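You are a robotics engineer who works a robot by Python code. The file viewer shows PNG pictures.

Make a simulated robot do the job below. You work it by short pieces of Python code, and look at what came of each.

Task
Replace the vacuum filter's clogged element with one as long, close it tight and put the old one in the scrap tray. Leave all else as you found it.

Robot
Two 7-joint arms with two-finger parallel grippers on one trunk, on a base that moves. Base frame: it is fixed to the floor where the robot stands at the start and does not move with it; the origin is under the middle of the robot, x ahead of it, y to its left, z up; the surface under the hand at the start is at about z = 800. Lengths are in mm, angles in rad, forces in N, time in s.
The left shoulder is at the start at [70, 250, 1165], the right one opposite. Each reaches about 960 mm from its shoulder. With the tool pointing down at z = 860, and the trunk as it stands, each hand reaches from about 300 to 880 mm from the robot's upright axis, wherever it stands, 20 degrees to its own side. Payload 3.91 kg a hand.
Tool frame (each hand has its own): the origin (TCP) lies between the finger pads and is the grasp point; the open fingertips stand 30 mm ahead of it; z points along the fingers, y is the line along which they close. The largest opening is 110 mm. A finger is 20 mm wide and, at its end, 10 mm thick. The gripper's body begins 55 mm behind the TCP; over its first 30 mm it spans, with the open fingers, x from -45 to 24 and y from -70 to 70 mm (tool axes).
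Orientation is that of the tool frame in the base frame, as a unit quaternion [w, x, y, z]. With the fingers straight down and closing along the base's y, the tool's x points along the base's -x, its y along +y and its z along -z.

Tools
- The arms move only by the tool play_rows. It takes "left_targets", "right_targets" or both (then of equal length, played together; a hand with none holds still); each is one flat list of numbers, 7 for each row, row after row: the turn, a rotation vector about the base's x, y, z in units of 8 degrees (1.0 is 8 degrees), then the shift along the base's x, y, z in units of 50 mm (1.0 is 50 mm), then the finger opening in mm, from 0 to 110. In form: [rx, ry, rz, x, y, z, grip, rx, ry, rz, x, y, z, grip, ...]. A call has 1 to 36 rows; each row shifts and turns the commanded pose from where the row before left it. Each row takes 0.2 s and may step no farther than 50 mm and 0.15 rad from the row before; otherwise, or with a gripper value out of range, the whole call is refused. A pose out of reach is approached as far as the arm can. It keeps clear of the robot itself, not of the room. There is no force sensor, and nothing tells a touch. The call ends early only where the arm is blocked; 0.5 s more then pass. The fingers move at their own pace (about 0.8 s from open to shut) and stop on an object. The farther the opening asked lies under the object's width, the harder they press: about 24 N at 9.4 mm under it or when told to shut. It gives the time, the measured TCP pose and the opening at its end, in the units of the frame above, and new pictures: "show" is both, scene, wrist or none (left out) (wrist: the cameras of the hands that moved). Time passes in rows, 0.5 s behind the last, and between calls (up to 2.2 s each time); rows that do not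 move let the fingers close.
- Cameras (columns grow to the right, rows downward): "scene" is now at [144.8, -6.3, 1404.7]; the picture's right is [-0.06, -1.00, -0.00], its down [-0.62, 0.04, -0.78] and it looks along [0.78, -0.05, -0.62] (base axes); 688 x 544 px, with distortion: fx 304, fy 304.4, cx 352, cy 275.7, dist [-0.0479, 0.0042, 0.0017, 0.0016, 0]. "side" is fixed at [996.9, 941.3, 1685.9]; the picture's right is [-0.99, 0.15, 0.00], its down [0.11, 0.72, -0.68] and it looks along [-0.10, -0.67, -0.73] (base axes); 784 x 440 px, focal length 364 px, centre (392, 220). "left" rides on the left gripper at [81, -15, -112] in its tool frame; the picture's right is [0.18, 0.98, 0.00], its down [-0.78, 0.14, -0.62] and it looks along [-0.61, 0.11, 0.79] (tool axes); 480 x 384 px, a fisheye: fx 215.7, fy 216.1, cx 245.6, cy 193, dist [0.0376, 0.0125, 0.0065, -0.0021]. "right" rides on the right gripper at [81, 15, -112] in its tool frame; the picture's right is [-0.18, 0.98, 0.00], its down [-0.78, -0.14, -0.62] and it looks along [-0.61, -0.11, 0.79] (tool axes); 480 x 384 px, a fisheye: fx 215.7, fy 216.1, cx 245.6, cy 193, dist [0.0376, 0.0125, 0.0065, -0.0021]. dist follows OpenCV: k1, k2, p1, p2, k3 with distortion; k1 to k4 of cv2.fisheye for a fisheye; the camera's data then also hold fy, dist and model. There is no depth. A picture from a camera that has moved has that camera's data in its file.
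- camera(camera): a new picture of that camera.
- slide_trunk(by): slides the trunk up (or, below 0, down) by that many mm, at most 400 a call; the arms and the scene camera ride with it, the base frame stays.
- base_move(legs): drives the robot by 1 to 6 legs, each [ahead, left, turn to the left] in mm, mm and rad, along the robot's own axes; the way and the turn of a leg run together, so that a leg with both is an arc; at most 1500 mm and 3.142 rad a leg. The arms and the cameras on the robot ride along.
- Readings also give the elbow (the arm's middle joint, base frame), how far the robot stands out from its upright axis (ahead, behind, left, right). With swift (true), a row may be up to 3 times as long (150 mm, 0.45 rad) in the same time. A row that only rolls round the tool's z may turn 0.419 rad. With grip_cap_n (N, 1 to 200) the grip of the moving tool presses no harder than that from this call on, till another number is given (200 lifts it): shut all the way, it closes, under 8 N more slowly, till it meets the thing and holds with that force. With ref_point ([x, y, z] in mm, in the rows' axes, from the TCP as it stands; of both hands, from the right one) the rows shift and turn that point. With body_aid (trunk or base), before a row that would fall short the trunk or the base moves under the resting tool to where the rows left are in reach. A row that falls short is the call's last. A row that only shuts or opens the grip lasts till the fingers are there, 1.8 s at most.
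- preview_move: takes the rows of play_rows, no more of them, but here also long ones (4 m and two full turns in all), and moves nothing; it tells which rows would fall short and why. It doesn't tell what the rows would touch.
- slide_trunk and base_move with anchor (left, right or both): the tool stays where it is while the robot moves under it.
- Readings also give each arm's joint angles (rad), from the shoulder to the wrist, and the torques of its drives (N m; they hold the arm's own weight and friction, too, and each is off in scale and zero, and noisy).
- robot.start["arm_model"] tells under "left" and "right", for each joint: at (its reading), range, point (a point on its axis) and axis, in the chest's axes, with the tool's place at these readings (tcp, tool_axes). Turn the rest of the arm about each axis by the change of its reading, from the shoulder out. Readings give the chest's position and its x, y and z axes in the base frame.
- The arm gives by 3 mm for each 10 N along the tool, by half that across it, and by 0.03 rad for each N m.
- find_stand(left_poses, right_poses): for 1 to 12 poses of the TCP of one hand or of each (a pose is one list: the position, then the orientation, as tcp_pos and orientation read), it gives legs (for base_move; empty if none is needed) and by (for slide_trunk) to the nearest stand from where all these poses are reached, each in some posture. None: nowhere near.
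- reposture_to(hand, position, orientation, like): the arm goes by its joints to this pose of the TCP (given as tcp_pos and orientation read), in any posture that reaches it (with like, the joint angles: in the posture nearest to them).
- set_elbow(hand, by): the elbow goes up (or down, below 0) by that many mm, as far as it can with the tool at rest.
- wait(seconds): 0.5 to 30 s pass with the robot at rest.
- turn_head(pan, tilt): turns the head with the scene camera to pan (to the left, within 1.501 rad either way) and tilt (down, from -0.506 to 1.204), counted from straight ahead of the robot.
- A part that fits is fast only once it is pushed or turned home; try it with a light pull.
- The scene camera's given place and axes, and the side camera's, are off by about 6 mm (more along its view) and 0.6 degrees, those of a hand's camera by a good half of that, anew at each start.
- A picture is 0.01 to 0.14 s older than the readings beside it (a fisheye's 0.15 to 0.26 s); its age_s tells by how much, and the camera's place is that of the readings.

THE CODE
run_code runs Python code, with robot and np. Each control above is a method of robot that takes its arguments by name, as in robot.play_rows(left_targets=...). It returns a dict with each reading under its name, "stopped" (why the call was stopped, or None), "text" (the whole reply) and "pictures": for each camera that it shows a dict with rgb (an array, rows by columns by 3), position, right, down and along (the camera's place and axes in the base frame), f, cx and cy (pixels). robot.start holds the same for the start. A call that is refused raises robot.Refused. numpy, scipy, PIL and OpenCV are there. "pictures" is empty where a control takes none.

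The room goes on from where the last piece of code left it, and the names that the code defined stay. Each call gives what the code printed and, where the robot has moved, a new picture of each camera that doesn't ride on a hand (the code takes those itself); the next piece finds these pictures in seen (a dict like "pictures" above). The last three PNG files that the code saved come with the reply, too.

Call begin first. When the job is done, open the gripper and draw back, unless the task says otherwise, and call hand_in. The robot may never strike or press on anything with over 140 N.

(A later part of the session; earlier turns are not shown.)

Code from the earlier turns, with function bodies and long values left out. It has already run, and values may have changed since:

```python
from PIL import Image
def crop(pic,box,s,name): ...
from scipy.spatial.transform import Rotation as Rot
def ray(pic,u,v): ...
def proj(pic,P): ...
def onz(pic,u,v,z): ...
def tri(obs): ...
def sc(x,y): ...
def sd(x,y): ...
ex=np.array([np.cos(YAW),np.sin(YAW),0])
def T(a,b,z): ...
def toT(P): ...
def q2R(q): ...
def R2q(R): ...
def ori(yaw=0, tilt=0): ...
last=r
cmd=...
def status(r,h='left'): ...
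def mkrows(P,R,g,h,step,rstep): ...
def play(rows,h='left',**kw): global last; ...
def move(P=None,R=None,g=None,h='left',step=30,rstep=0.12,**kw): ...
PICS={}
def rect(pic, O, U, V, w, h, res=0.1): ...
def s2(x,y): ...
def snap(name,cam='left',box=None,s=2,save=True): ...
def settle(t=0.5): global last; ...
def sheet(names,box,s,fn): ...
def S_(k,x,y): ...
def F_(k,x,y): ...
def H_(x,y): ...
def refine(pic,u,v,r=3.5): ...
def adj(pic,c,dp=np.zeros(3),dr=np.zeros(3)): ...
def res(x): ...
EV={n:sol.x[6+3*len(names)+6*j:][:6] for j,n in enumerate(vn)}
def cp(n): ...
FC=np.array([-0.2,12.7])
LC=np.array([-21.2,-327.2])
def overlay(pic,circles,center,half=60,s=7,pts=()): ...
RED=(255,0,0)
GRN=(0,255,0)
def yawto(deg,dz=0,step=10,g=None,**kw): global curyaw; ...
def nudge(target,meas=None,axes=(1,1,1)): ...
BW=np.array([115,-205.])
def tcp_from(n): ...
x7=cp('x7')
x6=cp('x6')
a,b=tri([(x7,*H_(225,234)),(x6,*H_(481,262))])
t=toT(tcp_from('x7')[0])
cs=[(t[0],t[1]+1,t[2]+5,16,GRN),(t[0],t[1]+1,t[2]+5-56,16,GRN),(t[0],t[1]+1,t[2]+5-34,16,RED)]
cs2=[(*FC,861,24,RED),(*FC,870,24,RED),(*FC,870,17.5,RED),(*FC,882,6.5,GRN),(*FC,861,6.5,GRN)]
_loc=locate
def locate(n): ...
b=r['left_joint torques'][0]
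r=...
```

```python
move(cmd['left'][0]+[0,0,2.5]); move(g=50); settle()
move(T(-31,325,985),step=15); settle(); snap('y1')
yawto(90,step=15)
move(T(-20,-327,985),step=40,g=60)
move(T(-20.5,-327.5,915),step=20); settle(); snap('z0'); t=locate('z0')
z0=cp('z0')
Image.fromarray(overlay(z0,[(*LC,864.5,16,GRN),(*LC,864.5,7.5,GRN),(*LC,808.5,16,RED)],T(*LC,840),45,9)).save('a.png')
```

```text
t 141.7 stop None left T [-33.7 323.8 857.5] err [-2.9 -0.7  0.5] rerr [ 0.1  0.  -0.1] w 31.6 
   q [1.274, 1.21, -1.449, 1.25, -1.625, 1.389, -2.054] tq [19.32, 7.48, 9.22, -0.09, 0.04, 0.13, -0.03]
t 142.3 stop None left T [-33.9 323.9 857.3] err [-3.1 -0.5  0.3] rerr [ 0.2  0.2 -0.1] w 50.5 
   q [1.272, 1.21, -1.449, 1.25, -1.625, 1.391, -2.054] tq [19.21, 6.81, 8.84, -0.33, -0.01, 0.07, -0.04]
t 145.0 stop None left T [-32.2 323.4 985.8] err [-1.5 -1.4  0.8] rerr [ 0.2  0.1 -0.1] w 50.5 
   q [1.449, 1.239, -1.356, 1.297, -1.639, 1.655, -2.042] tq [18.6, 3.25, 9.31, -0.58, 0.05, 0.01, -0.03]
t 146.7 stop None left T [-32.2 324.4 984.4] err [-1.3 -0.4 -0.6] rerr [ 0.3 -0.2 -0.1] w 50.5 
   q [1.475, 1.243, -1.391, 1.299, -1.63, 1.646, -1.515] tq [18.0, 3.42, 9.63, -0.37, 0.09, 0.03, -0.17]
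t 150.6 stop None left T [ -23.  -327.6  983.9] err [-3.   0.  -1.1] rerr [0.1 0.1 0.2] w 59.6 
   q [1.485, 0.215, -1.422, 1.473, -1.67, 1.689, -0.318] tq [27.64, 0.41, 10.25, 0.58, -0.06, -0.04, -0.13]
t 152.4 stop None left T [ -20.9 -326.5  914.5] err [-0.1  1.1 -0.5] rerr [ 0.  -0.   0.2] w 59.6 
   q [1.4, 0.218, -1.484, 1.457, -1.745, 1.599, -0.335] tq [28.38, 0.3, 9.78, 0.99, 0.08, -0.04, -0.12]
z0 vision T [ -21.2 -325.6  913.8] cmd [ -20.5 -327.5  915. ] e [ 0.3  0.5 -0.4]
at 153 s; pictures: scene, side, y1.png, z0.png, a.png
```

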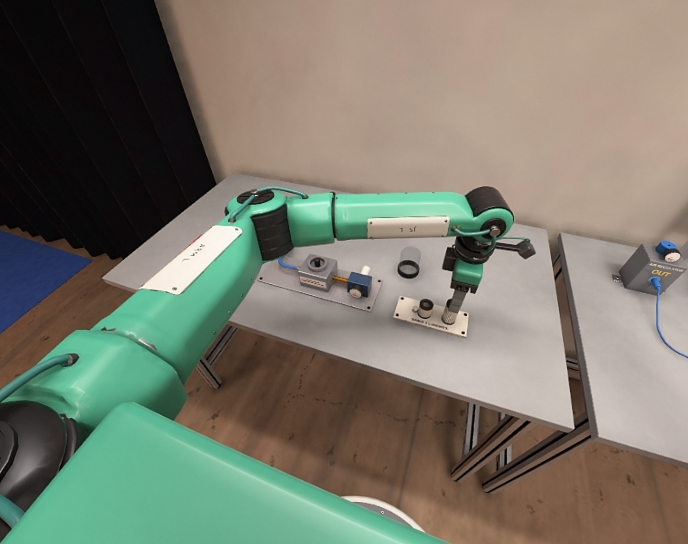

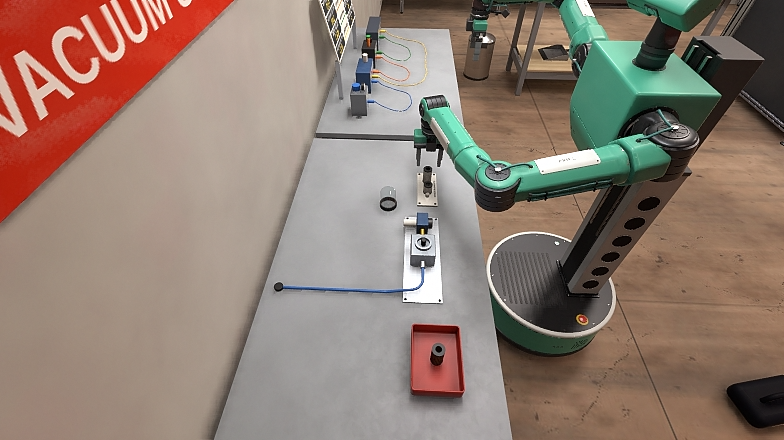

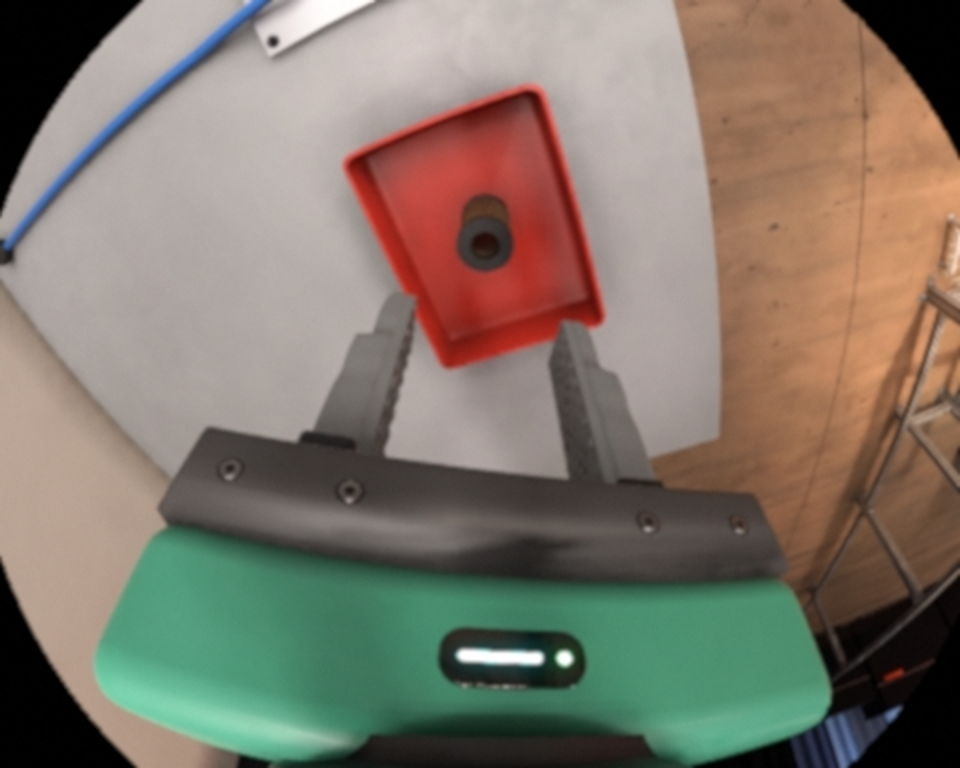

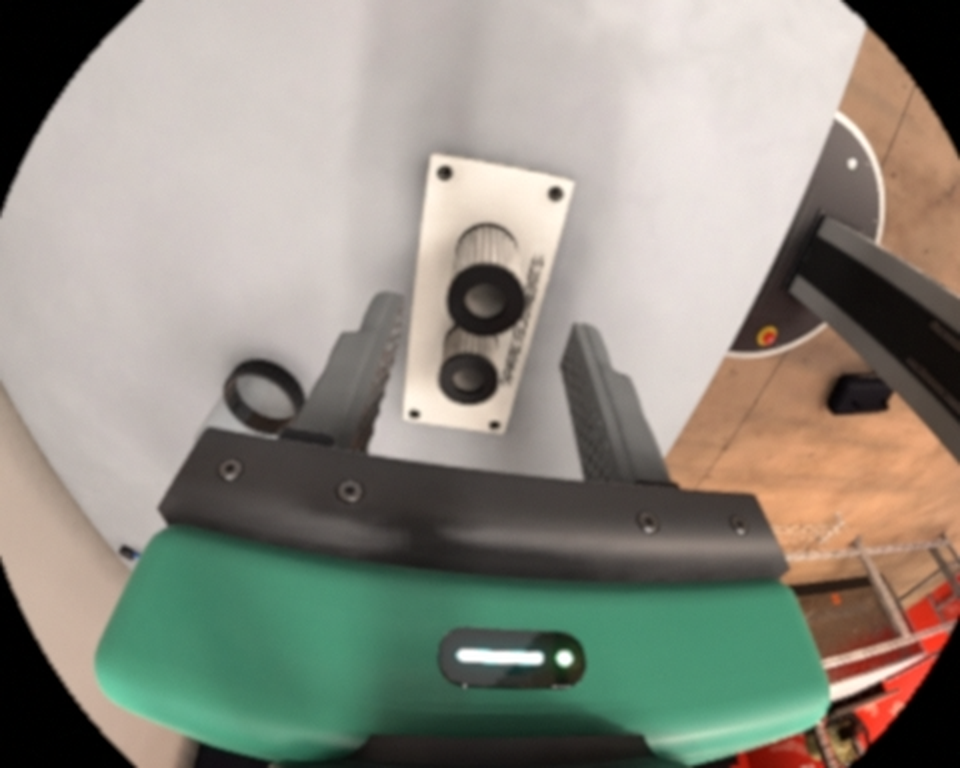

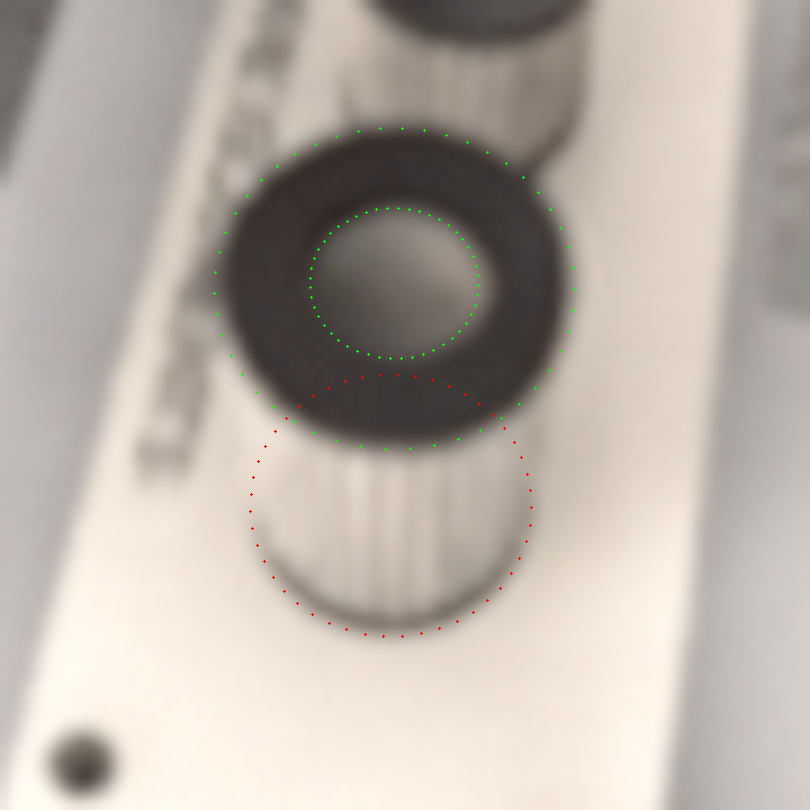

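```python
move(cmd['left'][0]+(T(*LC,860)-t),step=12); settle(); snap('z1',save=False); t=locate('z1')
if np.linalg.norm(t-T(*LC,860))>0.8:
    move(cmd['left'][0]+(T(*LC,860)-t)); settle(); snap('z1',save=False); t=locate('z1')
move(g=0,grip_cap_n=18); status(settle()); snap('z2'); locate('z2')
move(cmd['left'][0]+[0,0,16],step=4)
move(cmd['left'][0]+[0,0,40],step=10); settle(); snap('z3'); locate('z3')
```

```text
t 154.3 stop None left T [ -24.3 -328.2  860.8] err [-3.5  1.7 -0.4] rerr [0.1 0.1 0. ] w 59.6 
   q [1.333, 0.208, -1.529, 1.426, -1.801, 1.529, -0.346] tq [28.7, -0.49, 9.65, 1.39, -0.03, -0.13, -0.05]
z1 vision T [ -22.5 -327.9  860.6] cmd [ -20.5 -329.1  861.2] e [0.8 0.1 0.1]
t 155.2 stop None left T [ -20.4 -328.   860.1] err [-1.1  0.7 -0.4] rerr [0.1 0.1 0.2] w 59.6 
   q [1.333, 0.206, -1.529, 1.421, -1.803, 1.527, -0.351] tq [27.55, -0.86, 9.44, 1.23, 0.0, -0.08, -0.09]
few {'E': (np.float64(286.596473380807), np.float64(114.81804001356393))}
no fix
z1 vision T [ -19.3 -328.1  859.5] cmd [ -19.2 -328.4  860.5] e [0.8 0.1 0.1]
t 157.1 stop None left T [ -21.4 -328.9  859.7] err [-2.2 -0.  -0.8] rerr [0.3 0.1 0. ] w 31.5 
   q [1.333, 0.204, -1.531, 1.419, -1.799, 1.531, -0.351] tq [27.93, -0.4, 9.33, 1.44, 0.02, 0.0, -0.07]
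t 157.6 stop None left T [ -21.4 -328.9  859.7] err [-2.2 -0.  -0.8] rerr [0.3 0.1 0. ] w 31.5 
   q [1.333, 0.204, -1.531, 1.419, -1.799, 1.531, -0.351] tq [27.65, -0.35, 9.86, 1.39, 0.06, 0.01, -0.08]
z2 vision T [ -21.1 -328.   860.7] cmd [ -19.2 -328.4  860.5] e [0.5 0.1 1.2]
t 158.9 stop None left T [ -21.  -327.9  876.6] err [-1.6  0.9  0.1] rerr [0.3 0.1 0. ] w 31.5 
   q [1.354, 0.208, -1.517, 1.429, -1.782, 1.553, -0.347] tq [27.67, -0.53, 9.47, 0.74, 0.03, -0.01, -0.16]
t 160.0 stop None left T [ -22.5 -330.6  916.2] err [-3.6 -1.4 -0.3] rerr [0.3 0.1 0. ] w 31.5 
   q [1.405, 0.211, -1.485, 1.454, -1.738, 1.604, -0.332] tq [28.3, -0.41, 9.94, 0.64, 0.11, 0.1, -0.1]
z3 vision T [ -22.6 -327.9  916.1] cmd [ -19.2 -328.4  916.5] e [-0.9  0.5  0.3]
at 161 s; pictures: scene, side, z2.png, z3.png
```

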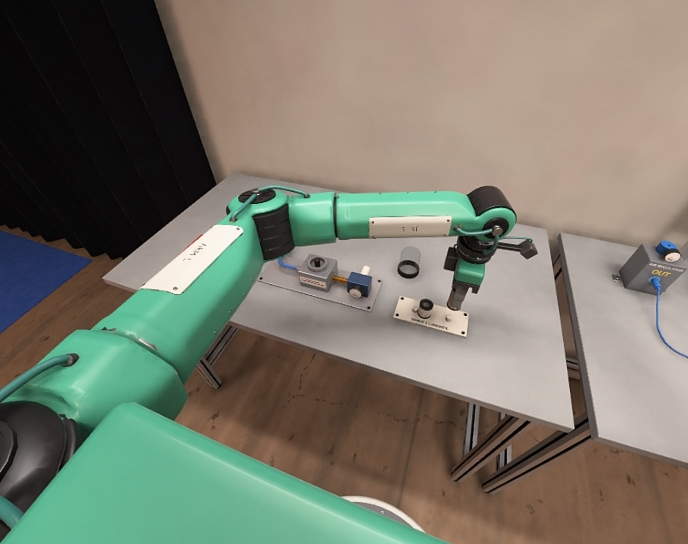

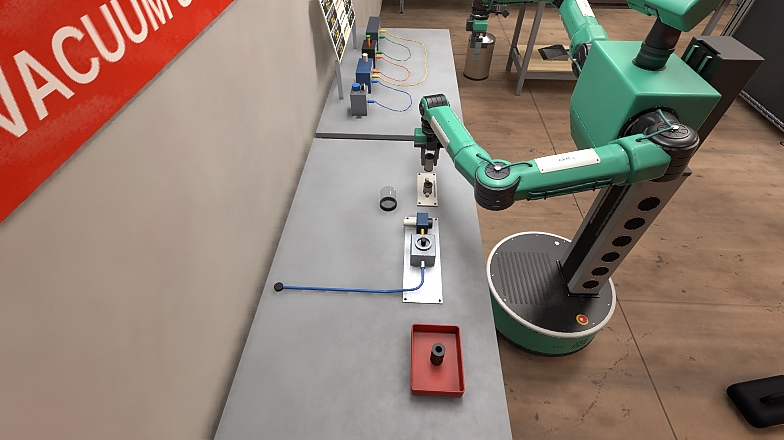

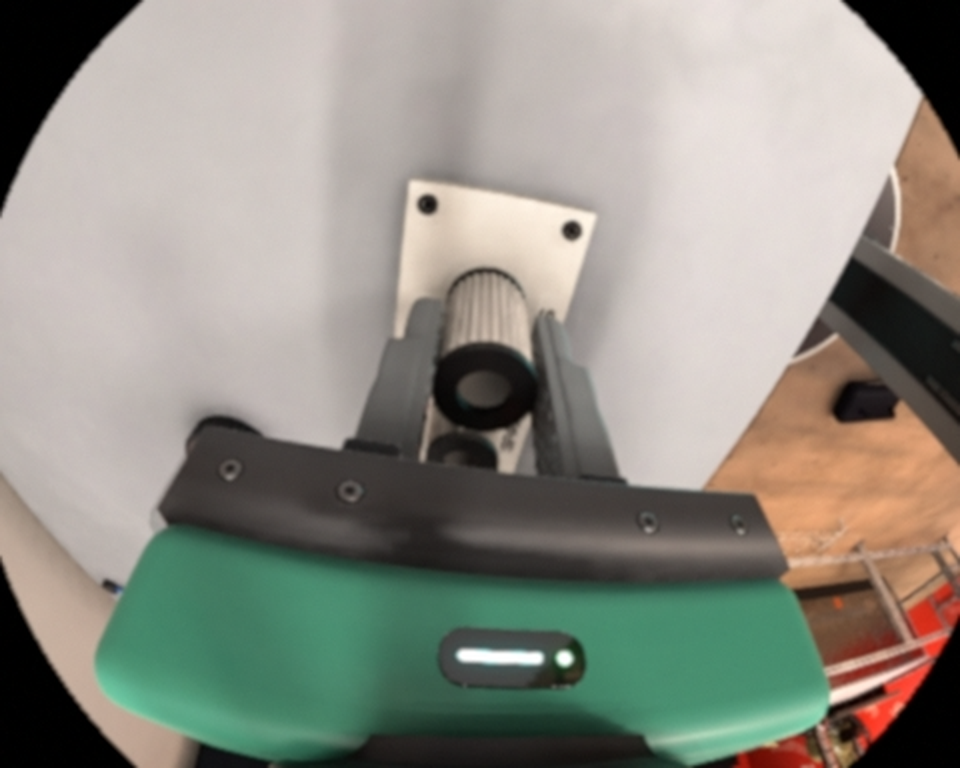

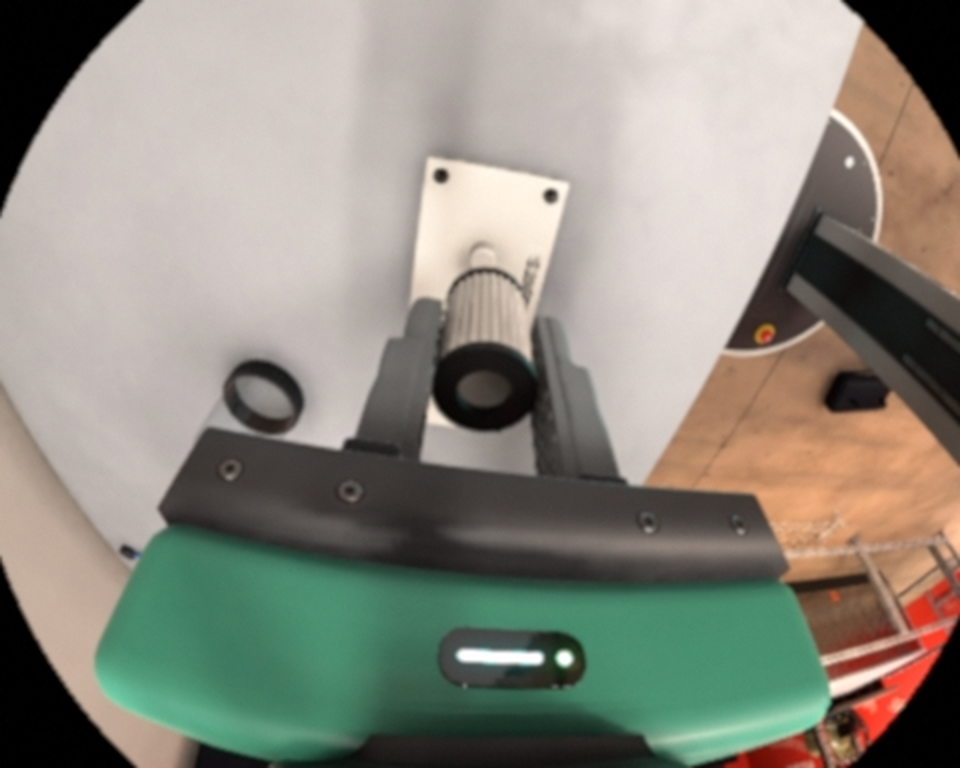

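```python
move(cmd['left'][0]+[0,0,60],step=20)
move(T(0.4,11.4,976),step=30)
yawto(0,step=15)
move(T(0.4,11.4,940),step=10)
def servo(target,name,tol=0.4,n=4):
    for i in range(n):
        settle(); snap(name,save=False); t=locate(name); e=target-t
        if np.linalg.norm(e[:2])<tol and abs(e[2])<1: break
        if i<n-1: move(cmd['left'][0]+e*0.9)
    return t
t=servo(T(-0.3,12.5,937),'i0')
def cmp(names,fn,box=(195,105,290,225),s=6):
    Image.fromarray(np.hstack([np.array(Image.fromarray(PICS[n]['rgb']).crop(box).resize(((box[2]-box[0])*s,(box[3]-box[1])*s),Image.BICUBIC)) for n in names])).save(fn)
cmp(['i0','x5','x4'],'a.png')
```

```text
t 161.7 stop None left T [ -20.5 -328.6  975.7] err [-1.3  0.1 -0.8] rerr [0.3 0.1 0. ] w 31.5 
   q [1.482, 0.209, -1.436, 1.463, -1.672, 1.681, -0.325] tq [27.87, -0.4, 9.76, 0.16, -0.05, -0.12, -0.07]
t 164.6 stop None left T [ -0.9   9.9 977.6] err [-1.6 -1.2  1.6] rerr [0.1 0.2 0.1] w 31.5 
   q [1.443, 0.885, -1.377, 1.648, -1.646, 1.672, -0.815] tq [24.74, 1.92, 9.44, 0.13, 0.0, 0.15, -0.08]
t 166.2 stop None left T [ -3.7  11.4 977. ] err [-4.1  0.8  1. ] rerr [ 0.1 -0.1 -0. ] w 31.5 
   q [1.497, 0.892, -1.431, 1.649, -1.613, 1.656, -2.384] tq [23.72, 2.07, 10.08, -0.15, -0.06, 0.09, -0.07]
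t 167.3 stop None left T [ -2.9  12.2 939.5] err [-3.1  1.4 -0.5] rerr [ 0.1 -0.1  0.3] w 31.5 
   q [1.426, 0.895, -1.45, 1.648, -1.663, 1.585, -2.386] tq [23.92, 3.4, 10.11, 0.47, 0.08, -0.08, -0.14]
i0 vision T [ -2.5  14.4 940.4] cmd [  0.4  11.4 940. ] e [-0.2 -0.5 -0. ]
t 168.4 stop None left T [ -0.5  10.7 936.6] err [-2.6  1.5 -0.4] rerr [ 0.1 -0.   0.3] w 31.5 
   q [1.422, 0.887, -1.452, 1.637, -1.667, 1.581, -2.388] tq [24.25, 3.29, 9.76, 0.53, -0.01, -0.08, -0.04]
i0 vision T [ -0.2  11.9 937.4] cmd [  2.3   9.7 937. ] e [ 0.7 -0.6  0.2]
t 169.1 stop None left T [ -0.9  10.7 936.8] err [-3.   1.1  0.2] rerr [ 0.1 -0.1  0.3] w 31.5 
   q [1.422, 0.887, -1.452, 1.639, -1.667, 1.581, -2.386] tq [24.2, 2.64, 9.77, 0.38, 0.08, 0.07, -0.13]
i0 vision T [ -0.1  11.8 937.4] cmd [  2.3  10.3 936.6] e [ 0.7 -0.8  0.1]
t 170.2 stop None left T [  0.3  11.4 936.8] err [-1.6  0.8  0.6] rerr [ 0.1 -0.1  0.3] w 31.5 
   q [1.422, 0.887, -1.452, 1.635, -1.667, 1.58, -2.389] tq [23.91, 3.06, 10.04, 0.41, 0.08, 0.14, -0.05]
i0 vision T [  0.6  12.6 936.8] cmd [  2.1  10.9 936.2] e [ 0.5 -0.9  0.7]
at 171 s; pictures: scene, side, a.png
```

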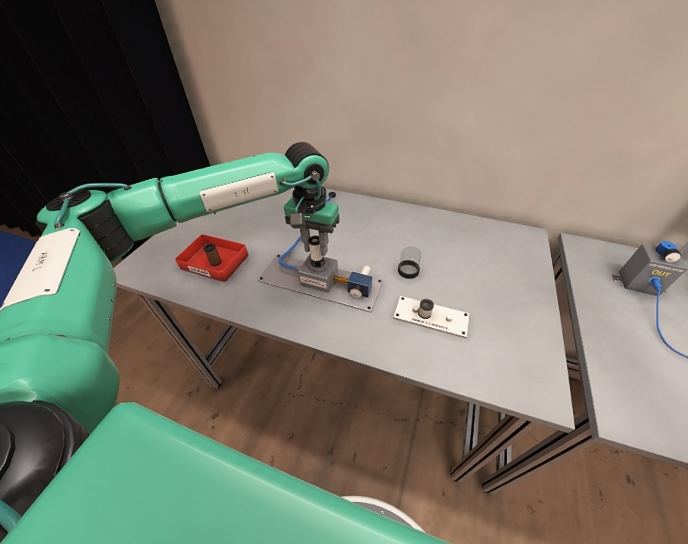

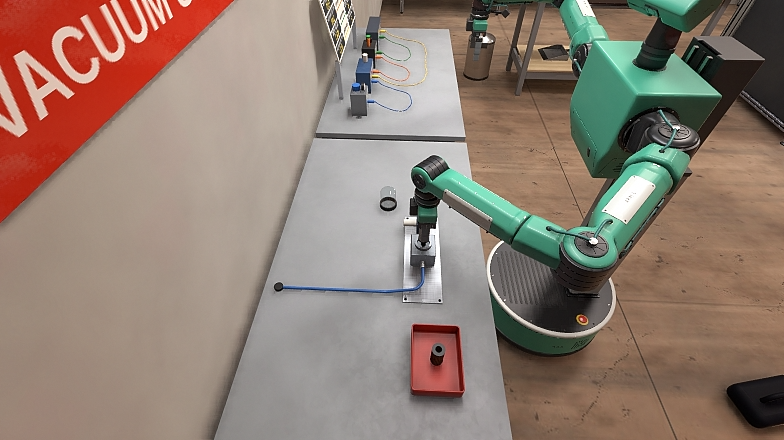

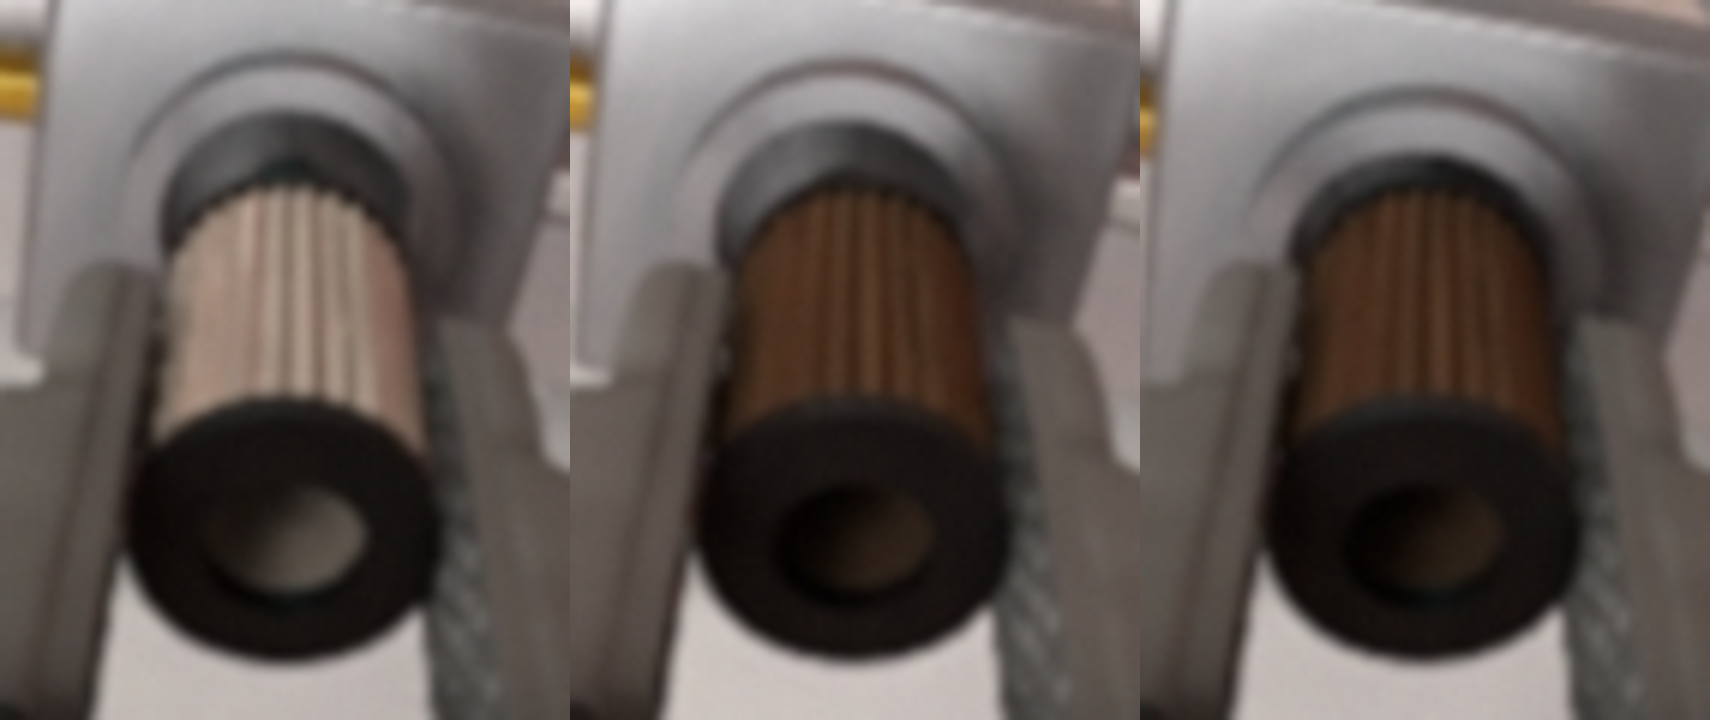

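```python
move(cmd['left'][0]-0.5*ex+[0,0,-2])
for dz in (2,2,2,3,3,3,3,2,2):
    r=move(cmd['left'][0]+[0,0,-dz])
    if r['left_joint torques'][0]<21: break
status(settle()); snap('i1',save=False); t=locate('i1'); cmp(['i1','x3'],'a.png')
```

```text
t 171.2 stop None left T [  0.5  11.5 935.3] err [-1.   0.8  1.1] rerr [ 0.1 -0.1  0.3] w 31.5 
   q [1.419, 0.887, -1.452, 1.637, -1.669, 1.576, -2.388] tq [24.0, 2.6, 10.13, -0.24, 0.01, 0.03, -0.13]
t 171.8 stop None left T [ -0.3  12.2 931.4] err [-1.7  1.6 -0.8] rerr [ 0.1 -0.1  0.3] w 31.5 
   q [1.415, 0.888, -1.454, 1.637, -1.672, 1.573, -2.388] tq [23.5, 3.02, 9.75, 0.53, -0.03, 0.02, -0.07]
t 172.5 stop None left T [ -1.1  10.4 929.1] err [-2.8  0.  -1.1] rerr [ 0.1 -0.   0.3] w 31.5 
   q [1.412, 0.887, -1.456, 1.639, -1.674, 1.569, -2.386] tq [24.03, 2.95, 9.95, 0.48, -0.05, -0.03, -0.03]
t 172.9 stop None left T [ -0.2  11.8 929.8] err [-1.7  1.2  1.6] rerr [ 0.1 -0.1  0.3] w 31.5 
   q [1.41, 0.888, -1.456, 1.641, -1.676, 1.567, -2.386] tq [23.77, 3.06, 9.66, 0.48, 0.07, 0.02, -0.08]
t 173.7 stop None left T [ -1.3  11.  925.3] err [-2.9  0.6  0.1] rerr [ 0.2 -0.1  0.3] w 31.5 
   q [1.405, 0.887, -1.457, 1.639, -1.679, 1.562, -2.386] tq [24.25, 2.05, 9.55, 0.51, 0.28, 0.17, -0.12]
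t 174.2 stop None left T [ -1.2  10.6 921.5] err [-2.9  0.2 -0.7] rerr [ 0.2 -0.3  0.3] w 31.5 
   q [1.401, 0.887, -1.459, 1.639, -1.682, 1.557, -2.386] tq [23.65, 3.02, 9.58, -0.16, 0.38, 0.18, -0.09]
t 174.8 stop None left T [ -0.2  10.9 918.7] err [-1.8  0.3 -0.5] rerr [ 0.1 -0.1  0.3] w 31.5 
   q [1.396, 0.887, -1.461, 1.637, -1.686, 1.552, -2.388] tq [23.46, 2.54, 9.77, -0.04, 0.27, 0.1, -0.16]
t 175.6 stop None left T [ -1.6  11.5 916.1] err [-3.1  1.2 -0.1] rerr [ 0.1 -0.1  0.3] w 31.5 
   q [1.391, 0.887, -1.463, 1.635, -1.689, 1.546, -2.388] tq [23.47, 2.05, 9.35, 0.48, 0.16, 0.15, -0.05]
t 176.0 stop None left T [ -2.6  12.8 914. ] err [-3.8  2.7 -0.2] rerr [ 0.1 -0.2  0.3] w 31.5 
   q [1.389, 0.887, -1.463, 1.635, -1.691, 1.543, -2.388] tq [23.73, 3.06, 9.62, 0.03, 0.3, 0.19, -0.11]
t 176.5 stop None left T [  0.1  12.1 911.6] err [-1.3  1.4 -0.6] rerr [ 0.1 -0.2  0.3] w 31.5 
   q [1.386, 0.887, -1.464, 1.635, -1.693, 1.539, -2.388] tq [23.49, 3.06, 9.25, -0.02, 0.31, 0.35, -0.18]
t 177.0 stop None left T [  0.1  12.1 911.6] err [-1.3  1.4 -0.6] rerr [ 0.1 -0.2  0.3] w 31.5 
   q [1.386, 0.887, -1.464, 1.635, -1.693, 1.539, -2.388] tq [23.86, 2.95, 9.35, 0.76, 0.19, 0.25, -0.07]
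i1 vision T [ -0.8  12.9 912. ] cmd [  1.6  10.9 912.2] e [-0.7 -0.1 -0.1]
at 177 s; pictures: scene, side, a.png
```

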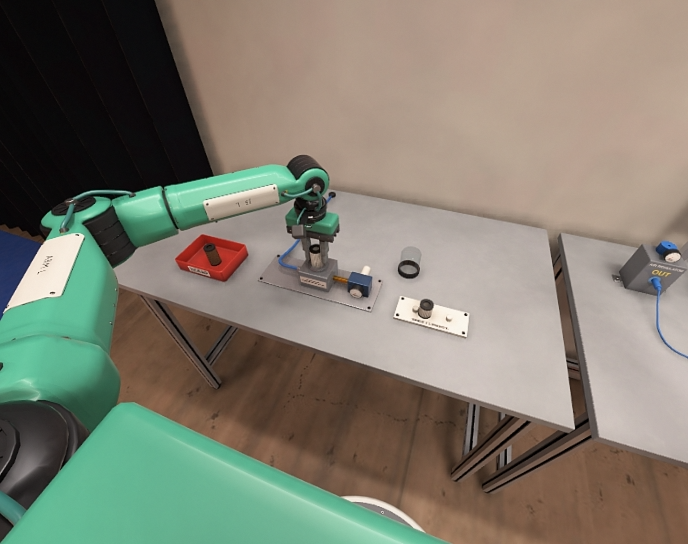

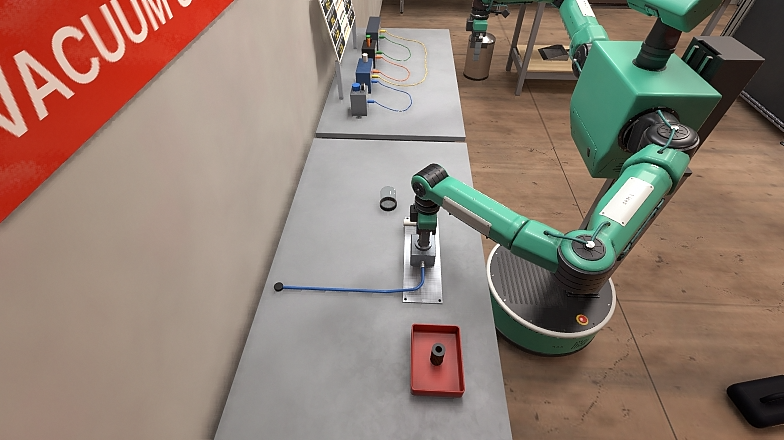

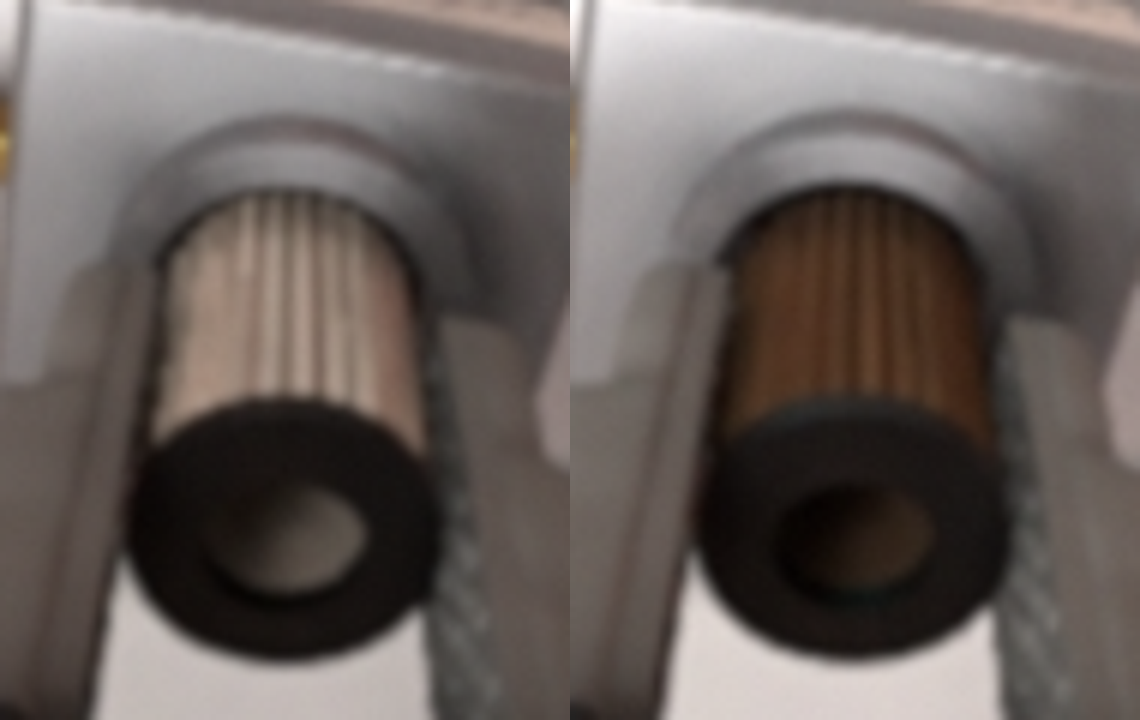

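```python
for dz in (1.5,1.5,1.5,1):
    r=move(cmd['left'][0]+[0,0,-dz])
    if r['left_joint torques'][0]<19: break
status(settle()); snap('i2',save=False); t=locate('i2')
move(cmd['left'][0]+[0,0,3]); move(g=70); settle()
move(T(0,11,970),step=12,g=70)
move(T(-50,12,975),ori(0,20),g=85)
move(T(-60,12,930),ori(0,25),step=20); settle(); snap('i3'); locate('i3')
cs=[(*FC,917,15.5,GRN),(*FC,861,24,RED),(*FC,869,24,RED)]
Image.fromarray(np.hstack([overlay(cp(n),cs,T(*FC,885),48,8) for n in ('i3','x0')])).save('a.png')
```

```text
t 177.5 stop None left T [  0.5  11.6 911.4] err [-1.   0.9  0.7] rerr [ 0.1 -0.1  0.3] w 31.5 
   q [1.386, 0.883, -1.464, 1.63, -1.693, 1.539, -2.389] tq [22.2, 1.84, 8.67, 0.36, -0.06, -0.25, -0.08]
t 177.9 stop None left T [  0.4  11.6 911.4] err [-1.1  0.9  2.2] rerr [ 0.1 -0.2  0.3] w 31.5 
   q [1.386, 0.885, -1.464, 1.632, -1.695, 1.538, -2.389] tq [20.09, 2.89, 7.84, 0.18, 0.06, -0.21, -0.13]
t 178.2 stop None left T [  0.4  11.6 911.4] err [-1.1  0.9  3.7] rerr [ 0.2 -0.3  0.3] w 31.5 
   q [1.384, 0.883, -1.464, 1.632, -1.695, 1.539, -2.388] tq [19.44, 0.98, 6.61, 0.49, 0.24, -0.47, -0.05]
t 178.5 stop None left T [  0.4  11.6 911.4] err [-1.1  0.9  4.7] rerr [ 0.1 -0.1  0.2] w 31.5 
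   q [1.384, 0.883, -1.464, 1.63, -1.695, 1.538, -2.388] tq [18.09, 2.33, 6.11, 0.67, 0.25, -0.23, -0.14]
t 179.0 stop None left T [  0.4  11.6 911.4] err [-1.1  0.9  4.7] rerr [ 0.1 -0.1  0.2] w 31.5 
   q [1.384, 0.885, -1.463, 1.63, -1.695, 1.538, -2.389] tq [18.41, 1.9, 6.28, 0.2, 0.19, -0.17, -0.12]
i2 vision T [ -0.9  12.  911.5] cmd [  1.6  10.9 906.7] e [-0.3 -0.7  0.5]
t 179.5 stop None left T [  0.5  11.6 911.4] err [-1.   0.9  1.7] rerr [ 0.1 -0.1  0.2] w 31.5 
   q [1.384, 0.885, -1.463, 1.632, -1.695, 1.539, -2.389] tq [22.41, 3.36, 8.37, 0.56, 0.31, 0.09, -0.08]
t 180.3 stop None left T [ -0.1   9.8 910.6] err [-2.  -0.8  0.9] rerr [ 0.1 -0.   0.2] w 69.5 
   q [1.382, 0.883, -1.464, 1.632, -1.696, 1.538, -2.386] tq [24.45, 3.7, 10.18, 0.34, 0.06, 0.05, -0.13]
t 183.1 stop None left T [ -1.3  10.6 968.5] err [-1.4 -0.1 -1.5] rerr [ 0.1 -0.   0.2] w 69.5 
   q [1.457, 0.892, -1.422, 1.651, -1.641, 1.635, -2.381] tq [23.45, 1.97, 9.93, -0.39, -0.04, -0.01, 0.0]
t 184.2 stop None left T [-51.9  11.8 973.5] err [-1.9  0.2 -1.5] rerr [ 0.2 -0.   0.3] w 85.3 
   q [1.41, 1.091, -1.405, 2.037, -1.918, 1.422, -2.182] tq [18.89, 2.76, 9.54, -0.63, -0.26, -0.28, -0.06]
t 185.9 stop None left T [-61.   11.6 929.9] err [-1.1 -0.2 -0.1] rerr [-0.2 -0.1 -0.1] w 85.3 
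   q [1.312, 1.131, -1.442, 2.098, -2.089, 1.292, -2.115] tq [18.72, 3.89, 9.12, -0.1, -0.28, -0.15, -0.14]
i3 vision T [-60.6  12.4 929.6] cmd [-60.  12. 930.] e [-0.2  0.3  0.2]
at 186 s; pictures: scene, side, i3.png, a.png
```

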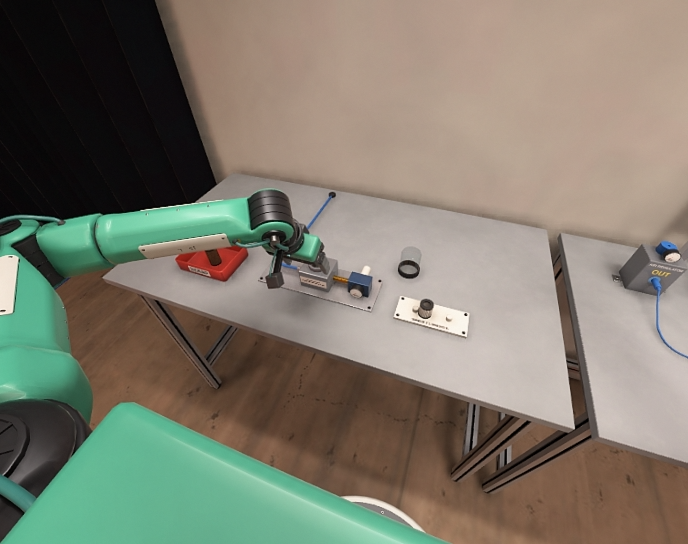

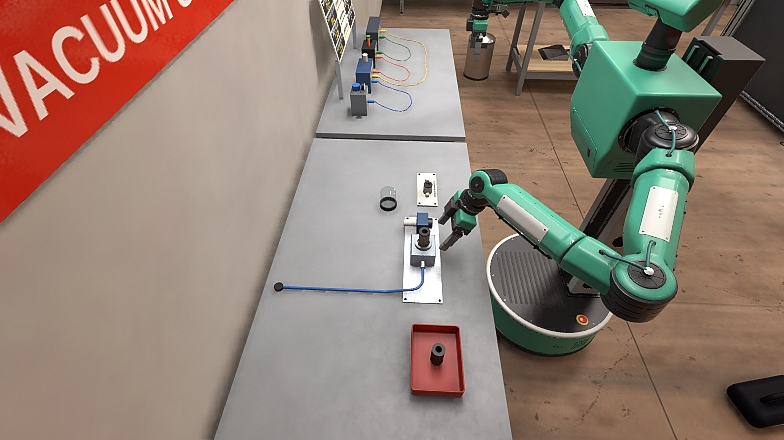

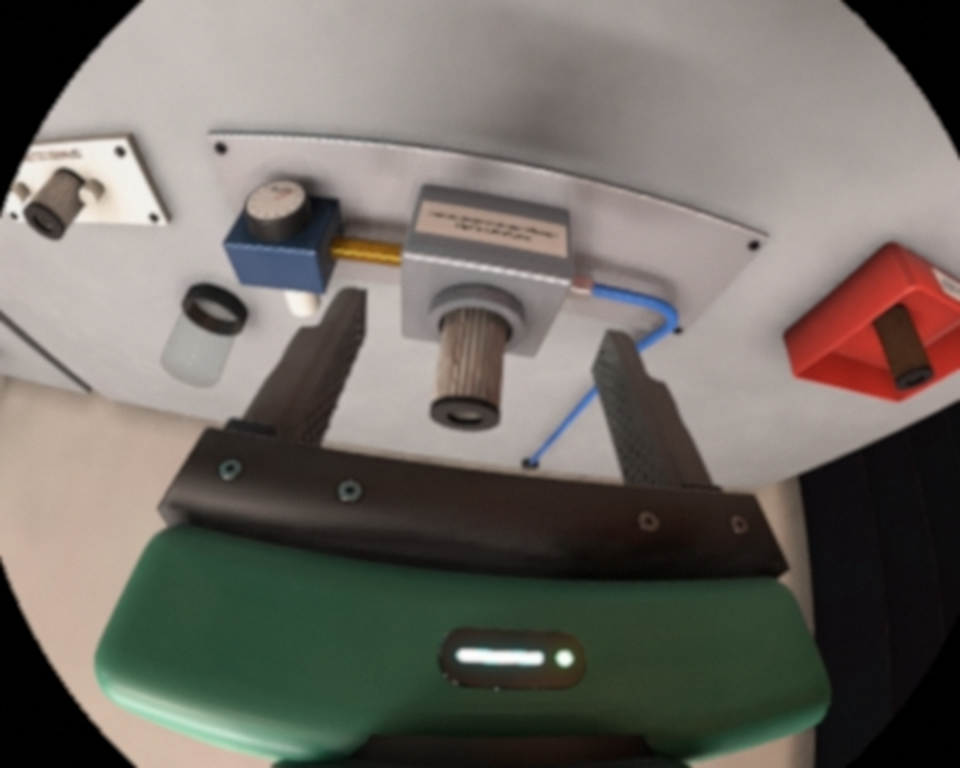

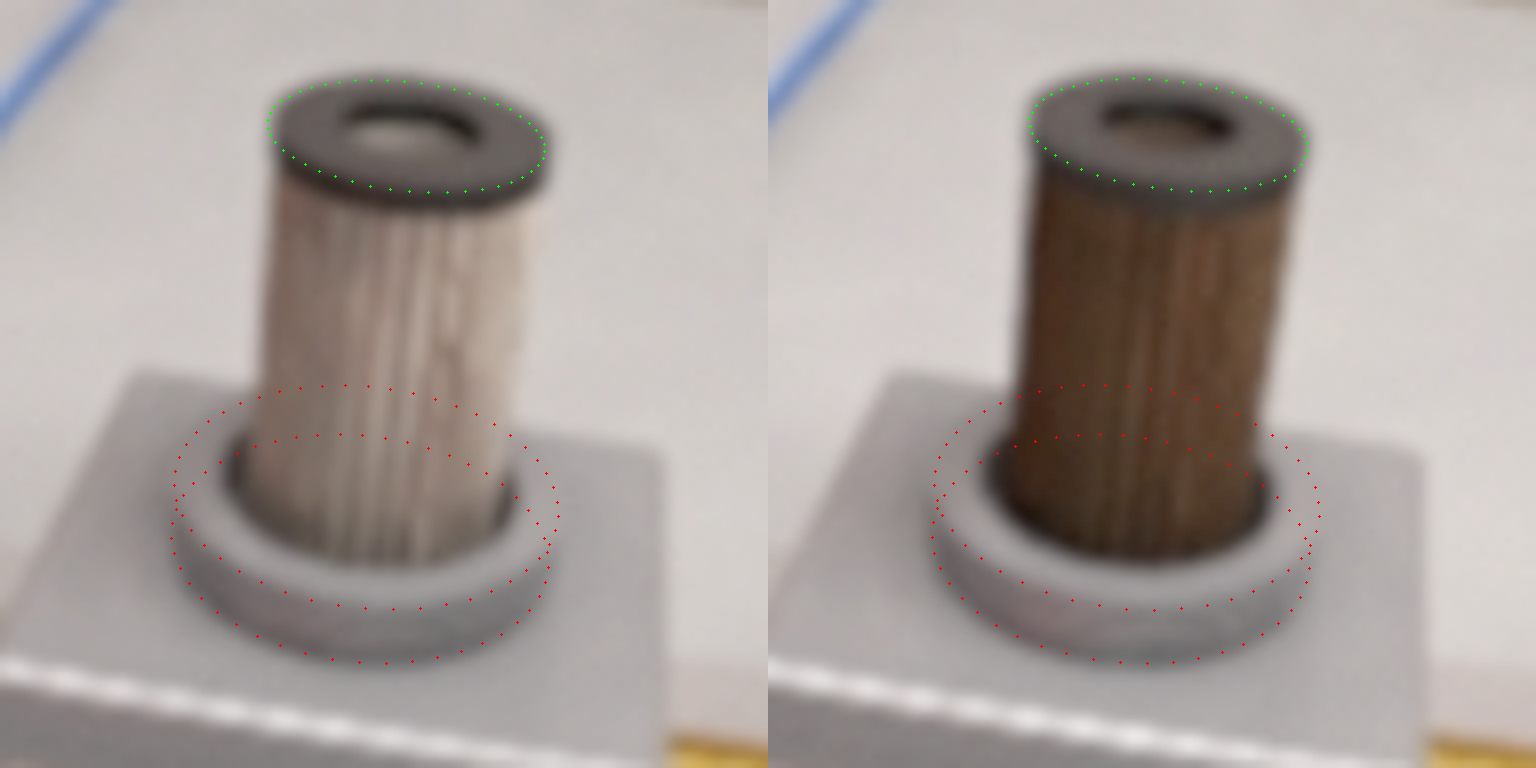

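```python
move(T(-60,12,985),ori(0,10),step=20)
move(T(*BW,985),ori(0,0),step=35)
yawto(130,step=20)
print('w0',toT(tcp_from('w0')[0])); locate('w1'); locate('w2')
move(T(*BW,900),step=20); settle(); snap('b0',save=False); locate('b0')
b0=cp('b0'); Bc=toT(tcp_from('w0')[0])
Image.fromarray(overlay(b0,[(Bc[0],Bc[1],802,28.5,GRN),(Bc[0],Bc[1],817,28.5,RED)],T(Bc[0],Bc[1],820),48,8)).save('a.png')
```

```text
t 187.5 stop None left T [-61.2  10.6 983.6] err [-1.5 -1.1 -1.4] rerr [ 0.1 -0.  -0.1] w 85.3 
   q [1.461, 1.056, -1.412, 1.967, -1.737, 1.541, -2.234] tq [20.37, 1.67, 9.87, -0.81, -0.02, -0.08, -0.07]
t 189.6 stop None left T [ 112.  -206.7  982.9] err [-3.3 -1.  -2.1] rerr [0.5 0.2 0.2] w 85.3 
   q [1.522, 0.281, -1.436, 1.077, -1.67, 1.658, -2.346] tq [30.88, 1.4, 8.36, -0.06, 0.0, -0.06, -0.07]
t 192.1 stop None left T [ 112.2 -205.2  984. ] err [-2.8  0.4 -1. ] rerr [ 0.1 -0.2 -0. ] w 85.3 
   q [1.496, 0.283, -1.386, 1.082, -1.717, 1.677, -0.084] tq [31.19, 1.38, 8.44, 0.83, 0.09, 0.03, -0.04]
w0 [ 114.7 -202.4  834.1]
w1 vision T [ 113.7 -203.3  831. ] cmd [ 115. -205.  835.] e [ 0.7  0.4 -1.2]
w2 vision T [ 114.2 -203.2  983.5] cmd [ 115. -205.  985.] e [ 0.4  0.6 -0.1]
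t 193.5 stop None left T [ 111.8 -205.   898.4] err [-3.2  0.7 -1.6] rerr [ 0.2 -0.1 -0. ] w 85.3 
   q [1.391, 0.278, -1.429, 1.061, -1.77, 1.562, -0.098] tq [31.14, 1.42, 8.25, 1.14, -0.08, -0.06, -0.07]
b0 vision T [ 111.2 -203.9  898.6] cmd [ 115. -205.  900.] e [-0.4  0.8 -1.1]
at 194 s; pictures: scene, side, a.png
```

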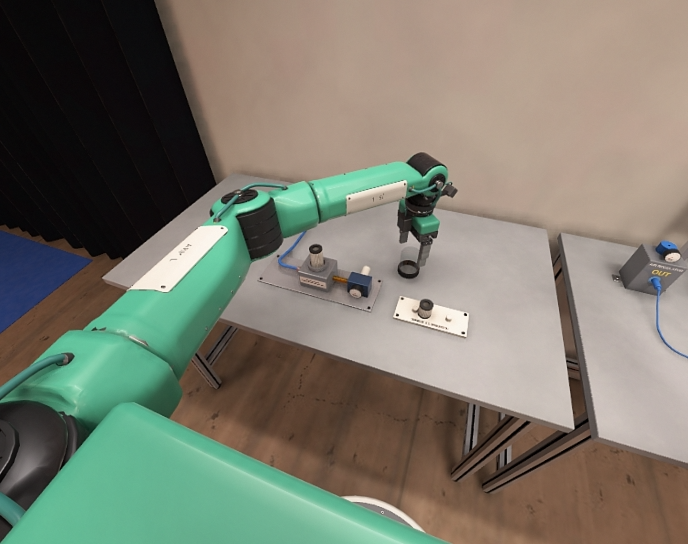

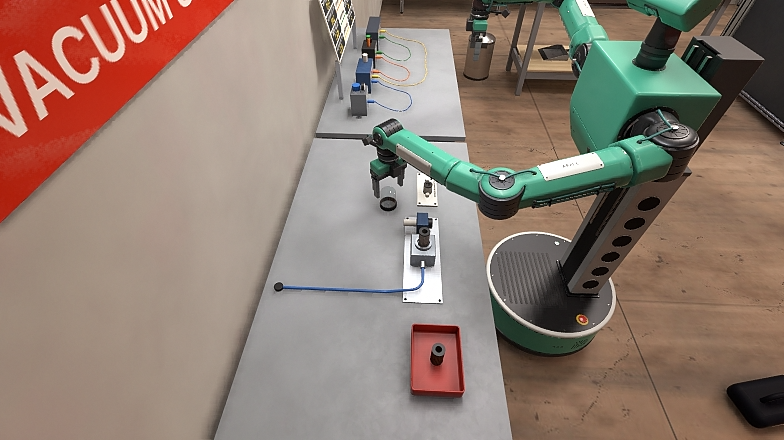

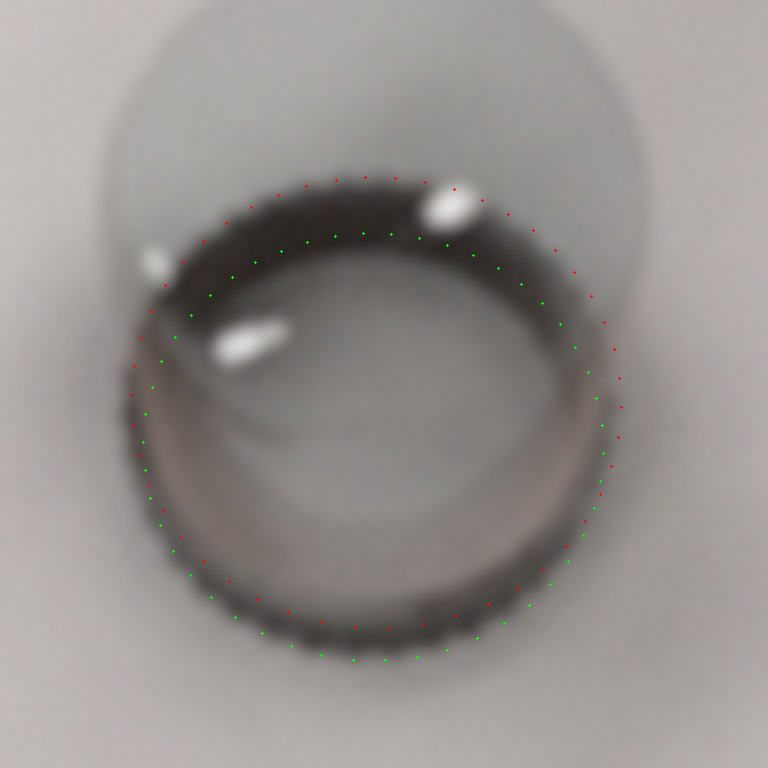

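```python
move(T(117,-204.3,845),step=15)
t=servo(T(114.2,-203.0,835),'b1',tol=0.7,n=4)
move(g=0,grip_cap_n=200); status(settle()); snap('b2',save=False); locate('b2')
move(cmd['left'][0]+[0,0,20],step=5)
move(T(117,-204,985),step=20); settle(); snap('b3',save=False); locate('b3')
cmp(['b2','w0','b3'],'a.png',(190,115,300,235),5)
```

```text
t 195.2 stop None left T [ 114.1 -202.6  844.9] err [-2.5  2.3 -0.1] rerr [ 0.1 -0.2 -0. ] w 85.3 
   q [1.328, 0.26, -1.457, 1.007, -1.801, 1.484, -0.124] tq [30.85, 0.64, 8.05, 1.55, -0.07, -0.07, -0.06]
b1 vision T [ 114.5 -201.6  843.5] cmd [ 117.  -204.3  845. ] e [-0.2  0.9 -0.4]
t 196.2 stop None left T [ 113.4 -204.4  836. ] err [-3.1  1.8 -1.4] rerr [ 0.1 -0.2 -0. ] w 85.3 
   q [1.318, 0.251, -1.461, 0.993, -1.806, 1.473, -0.129] tq [31.2, 0.86, 7.95, 1.84, -0.03, -0.06, -0.03]
b1 vision T [ 113.8 -203.1  835.4] cmd [ 116.7 -205.5  837.4] e [-0.   1.  -0.7]
t 197.9 stop None left T [ 112.7 -203.3  837.4] err [-3.5  3.   0. ] rerr [-0.2 -0.1  0.1] w 56.5 
   q [1.316, 0.257, -1.459, 1.002, -1.805, 1.47, -0.126] tq [30.97, -0.05, 7.58, 1.14, 0.07, 0.07, -0.16]
t 198.4 stop None left T [ 112.7 -203.4  837.3] err [-3.5  2.9 -0.1] rerr [-0.1 -0.2  0.1] w 56.5 
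   q [1.318, 0.257, -1.459, 1.002, -1.805, 1.471, -0.126] tq [30.44, 0.77, 7.93, 1.03, 0.07, -0.07, -0.1]
b2 vision T [ 113.6 -202.4  835.7] cmd [ 116.7 -205.5  837.4] e [-0.1  0.7 -0.3]
t 199.6 stop None left T [ 113.9 -206.2  856.1] err [-2.9 -0.1 -1.3] rerr [-0.2 -0.1  0.1] w 56.5 
   q [1.342, 0.26, -1.45, 1.014, -1.792, 1.497, -0.119] tq [31.51, 0.74, 8.27, 1.05, 0.11, 0.06, -0.15]
t 201.3 stop None left T [ 115.7 -203.9  983.2] err [-1.2  0.4 -1.8] rerr [-0.2 -0.1  0.1] w 56.5 
   q [1.499, 0.281, -1.393, 1.066, -1.709, 1.669, -0.094] tq [32.2, 0.37, 8.26, 0.28, 0.12, 0.12, -0.1]
b3 vision T [ 114.9 -203.1  983.3] cmd [ 117. -204.  985.] e [-0.6  0.1 -2.1]
at 202 s; pictures: scene, side, a.png
```

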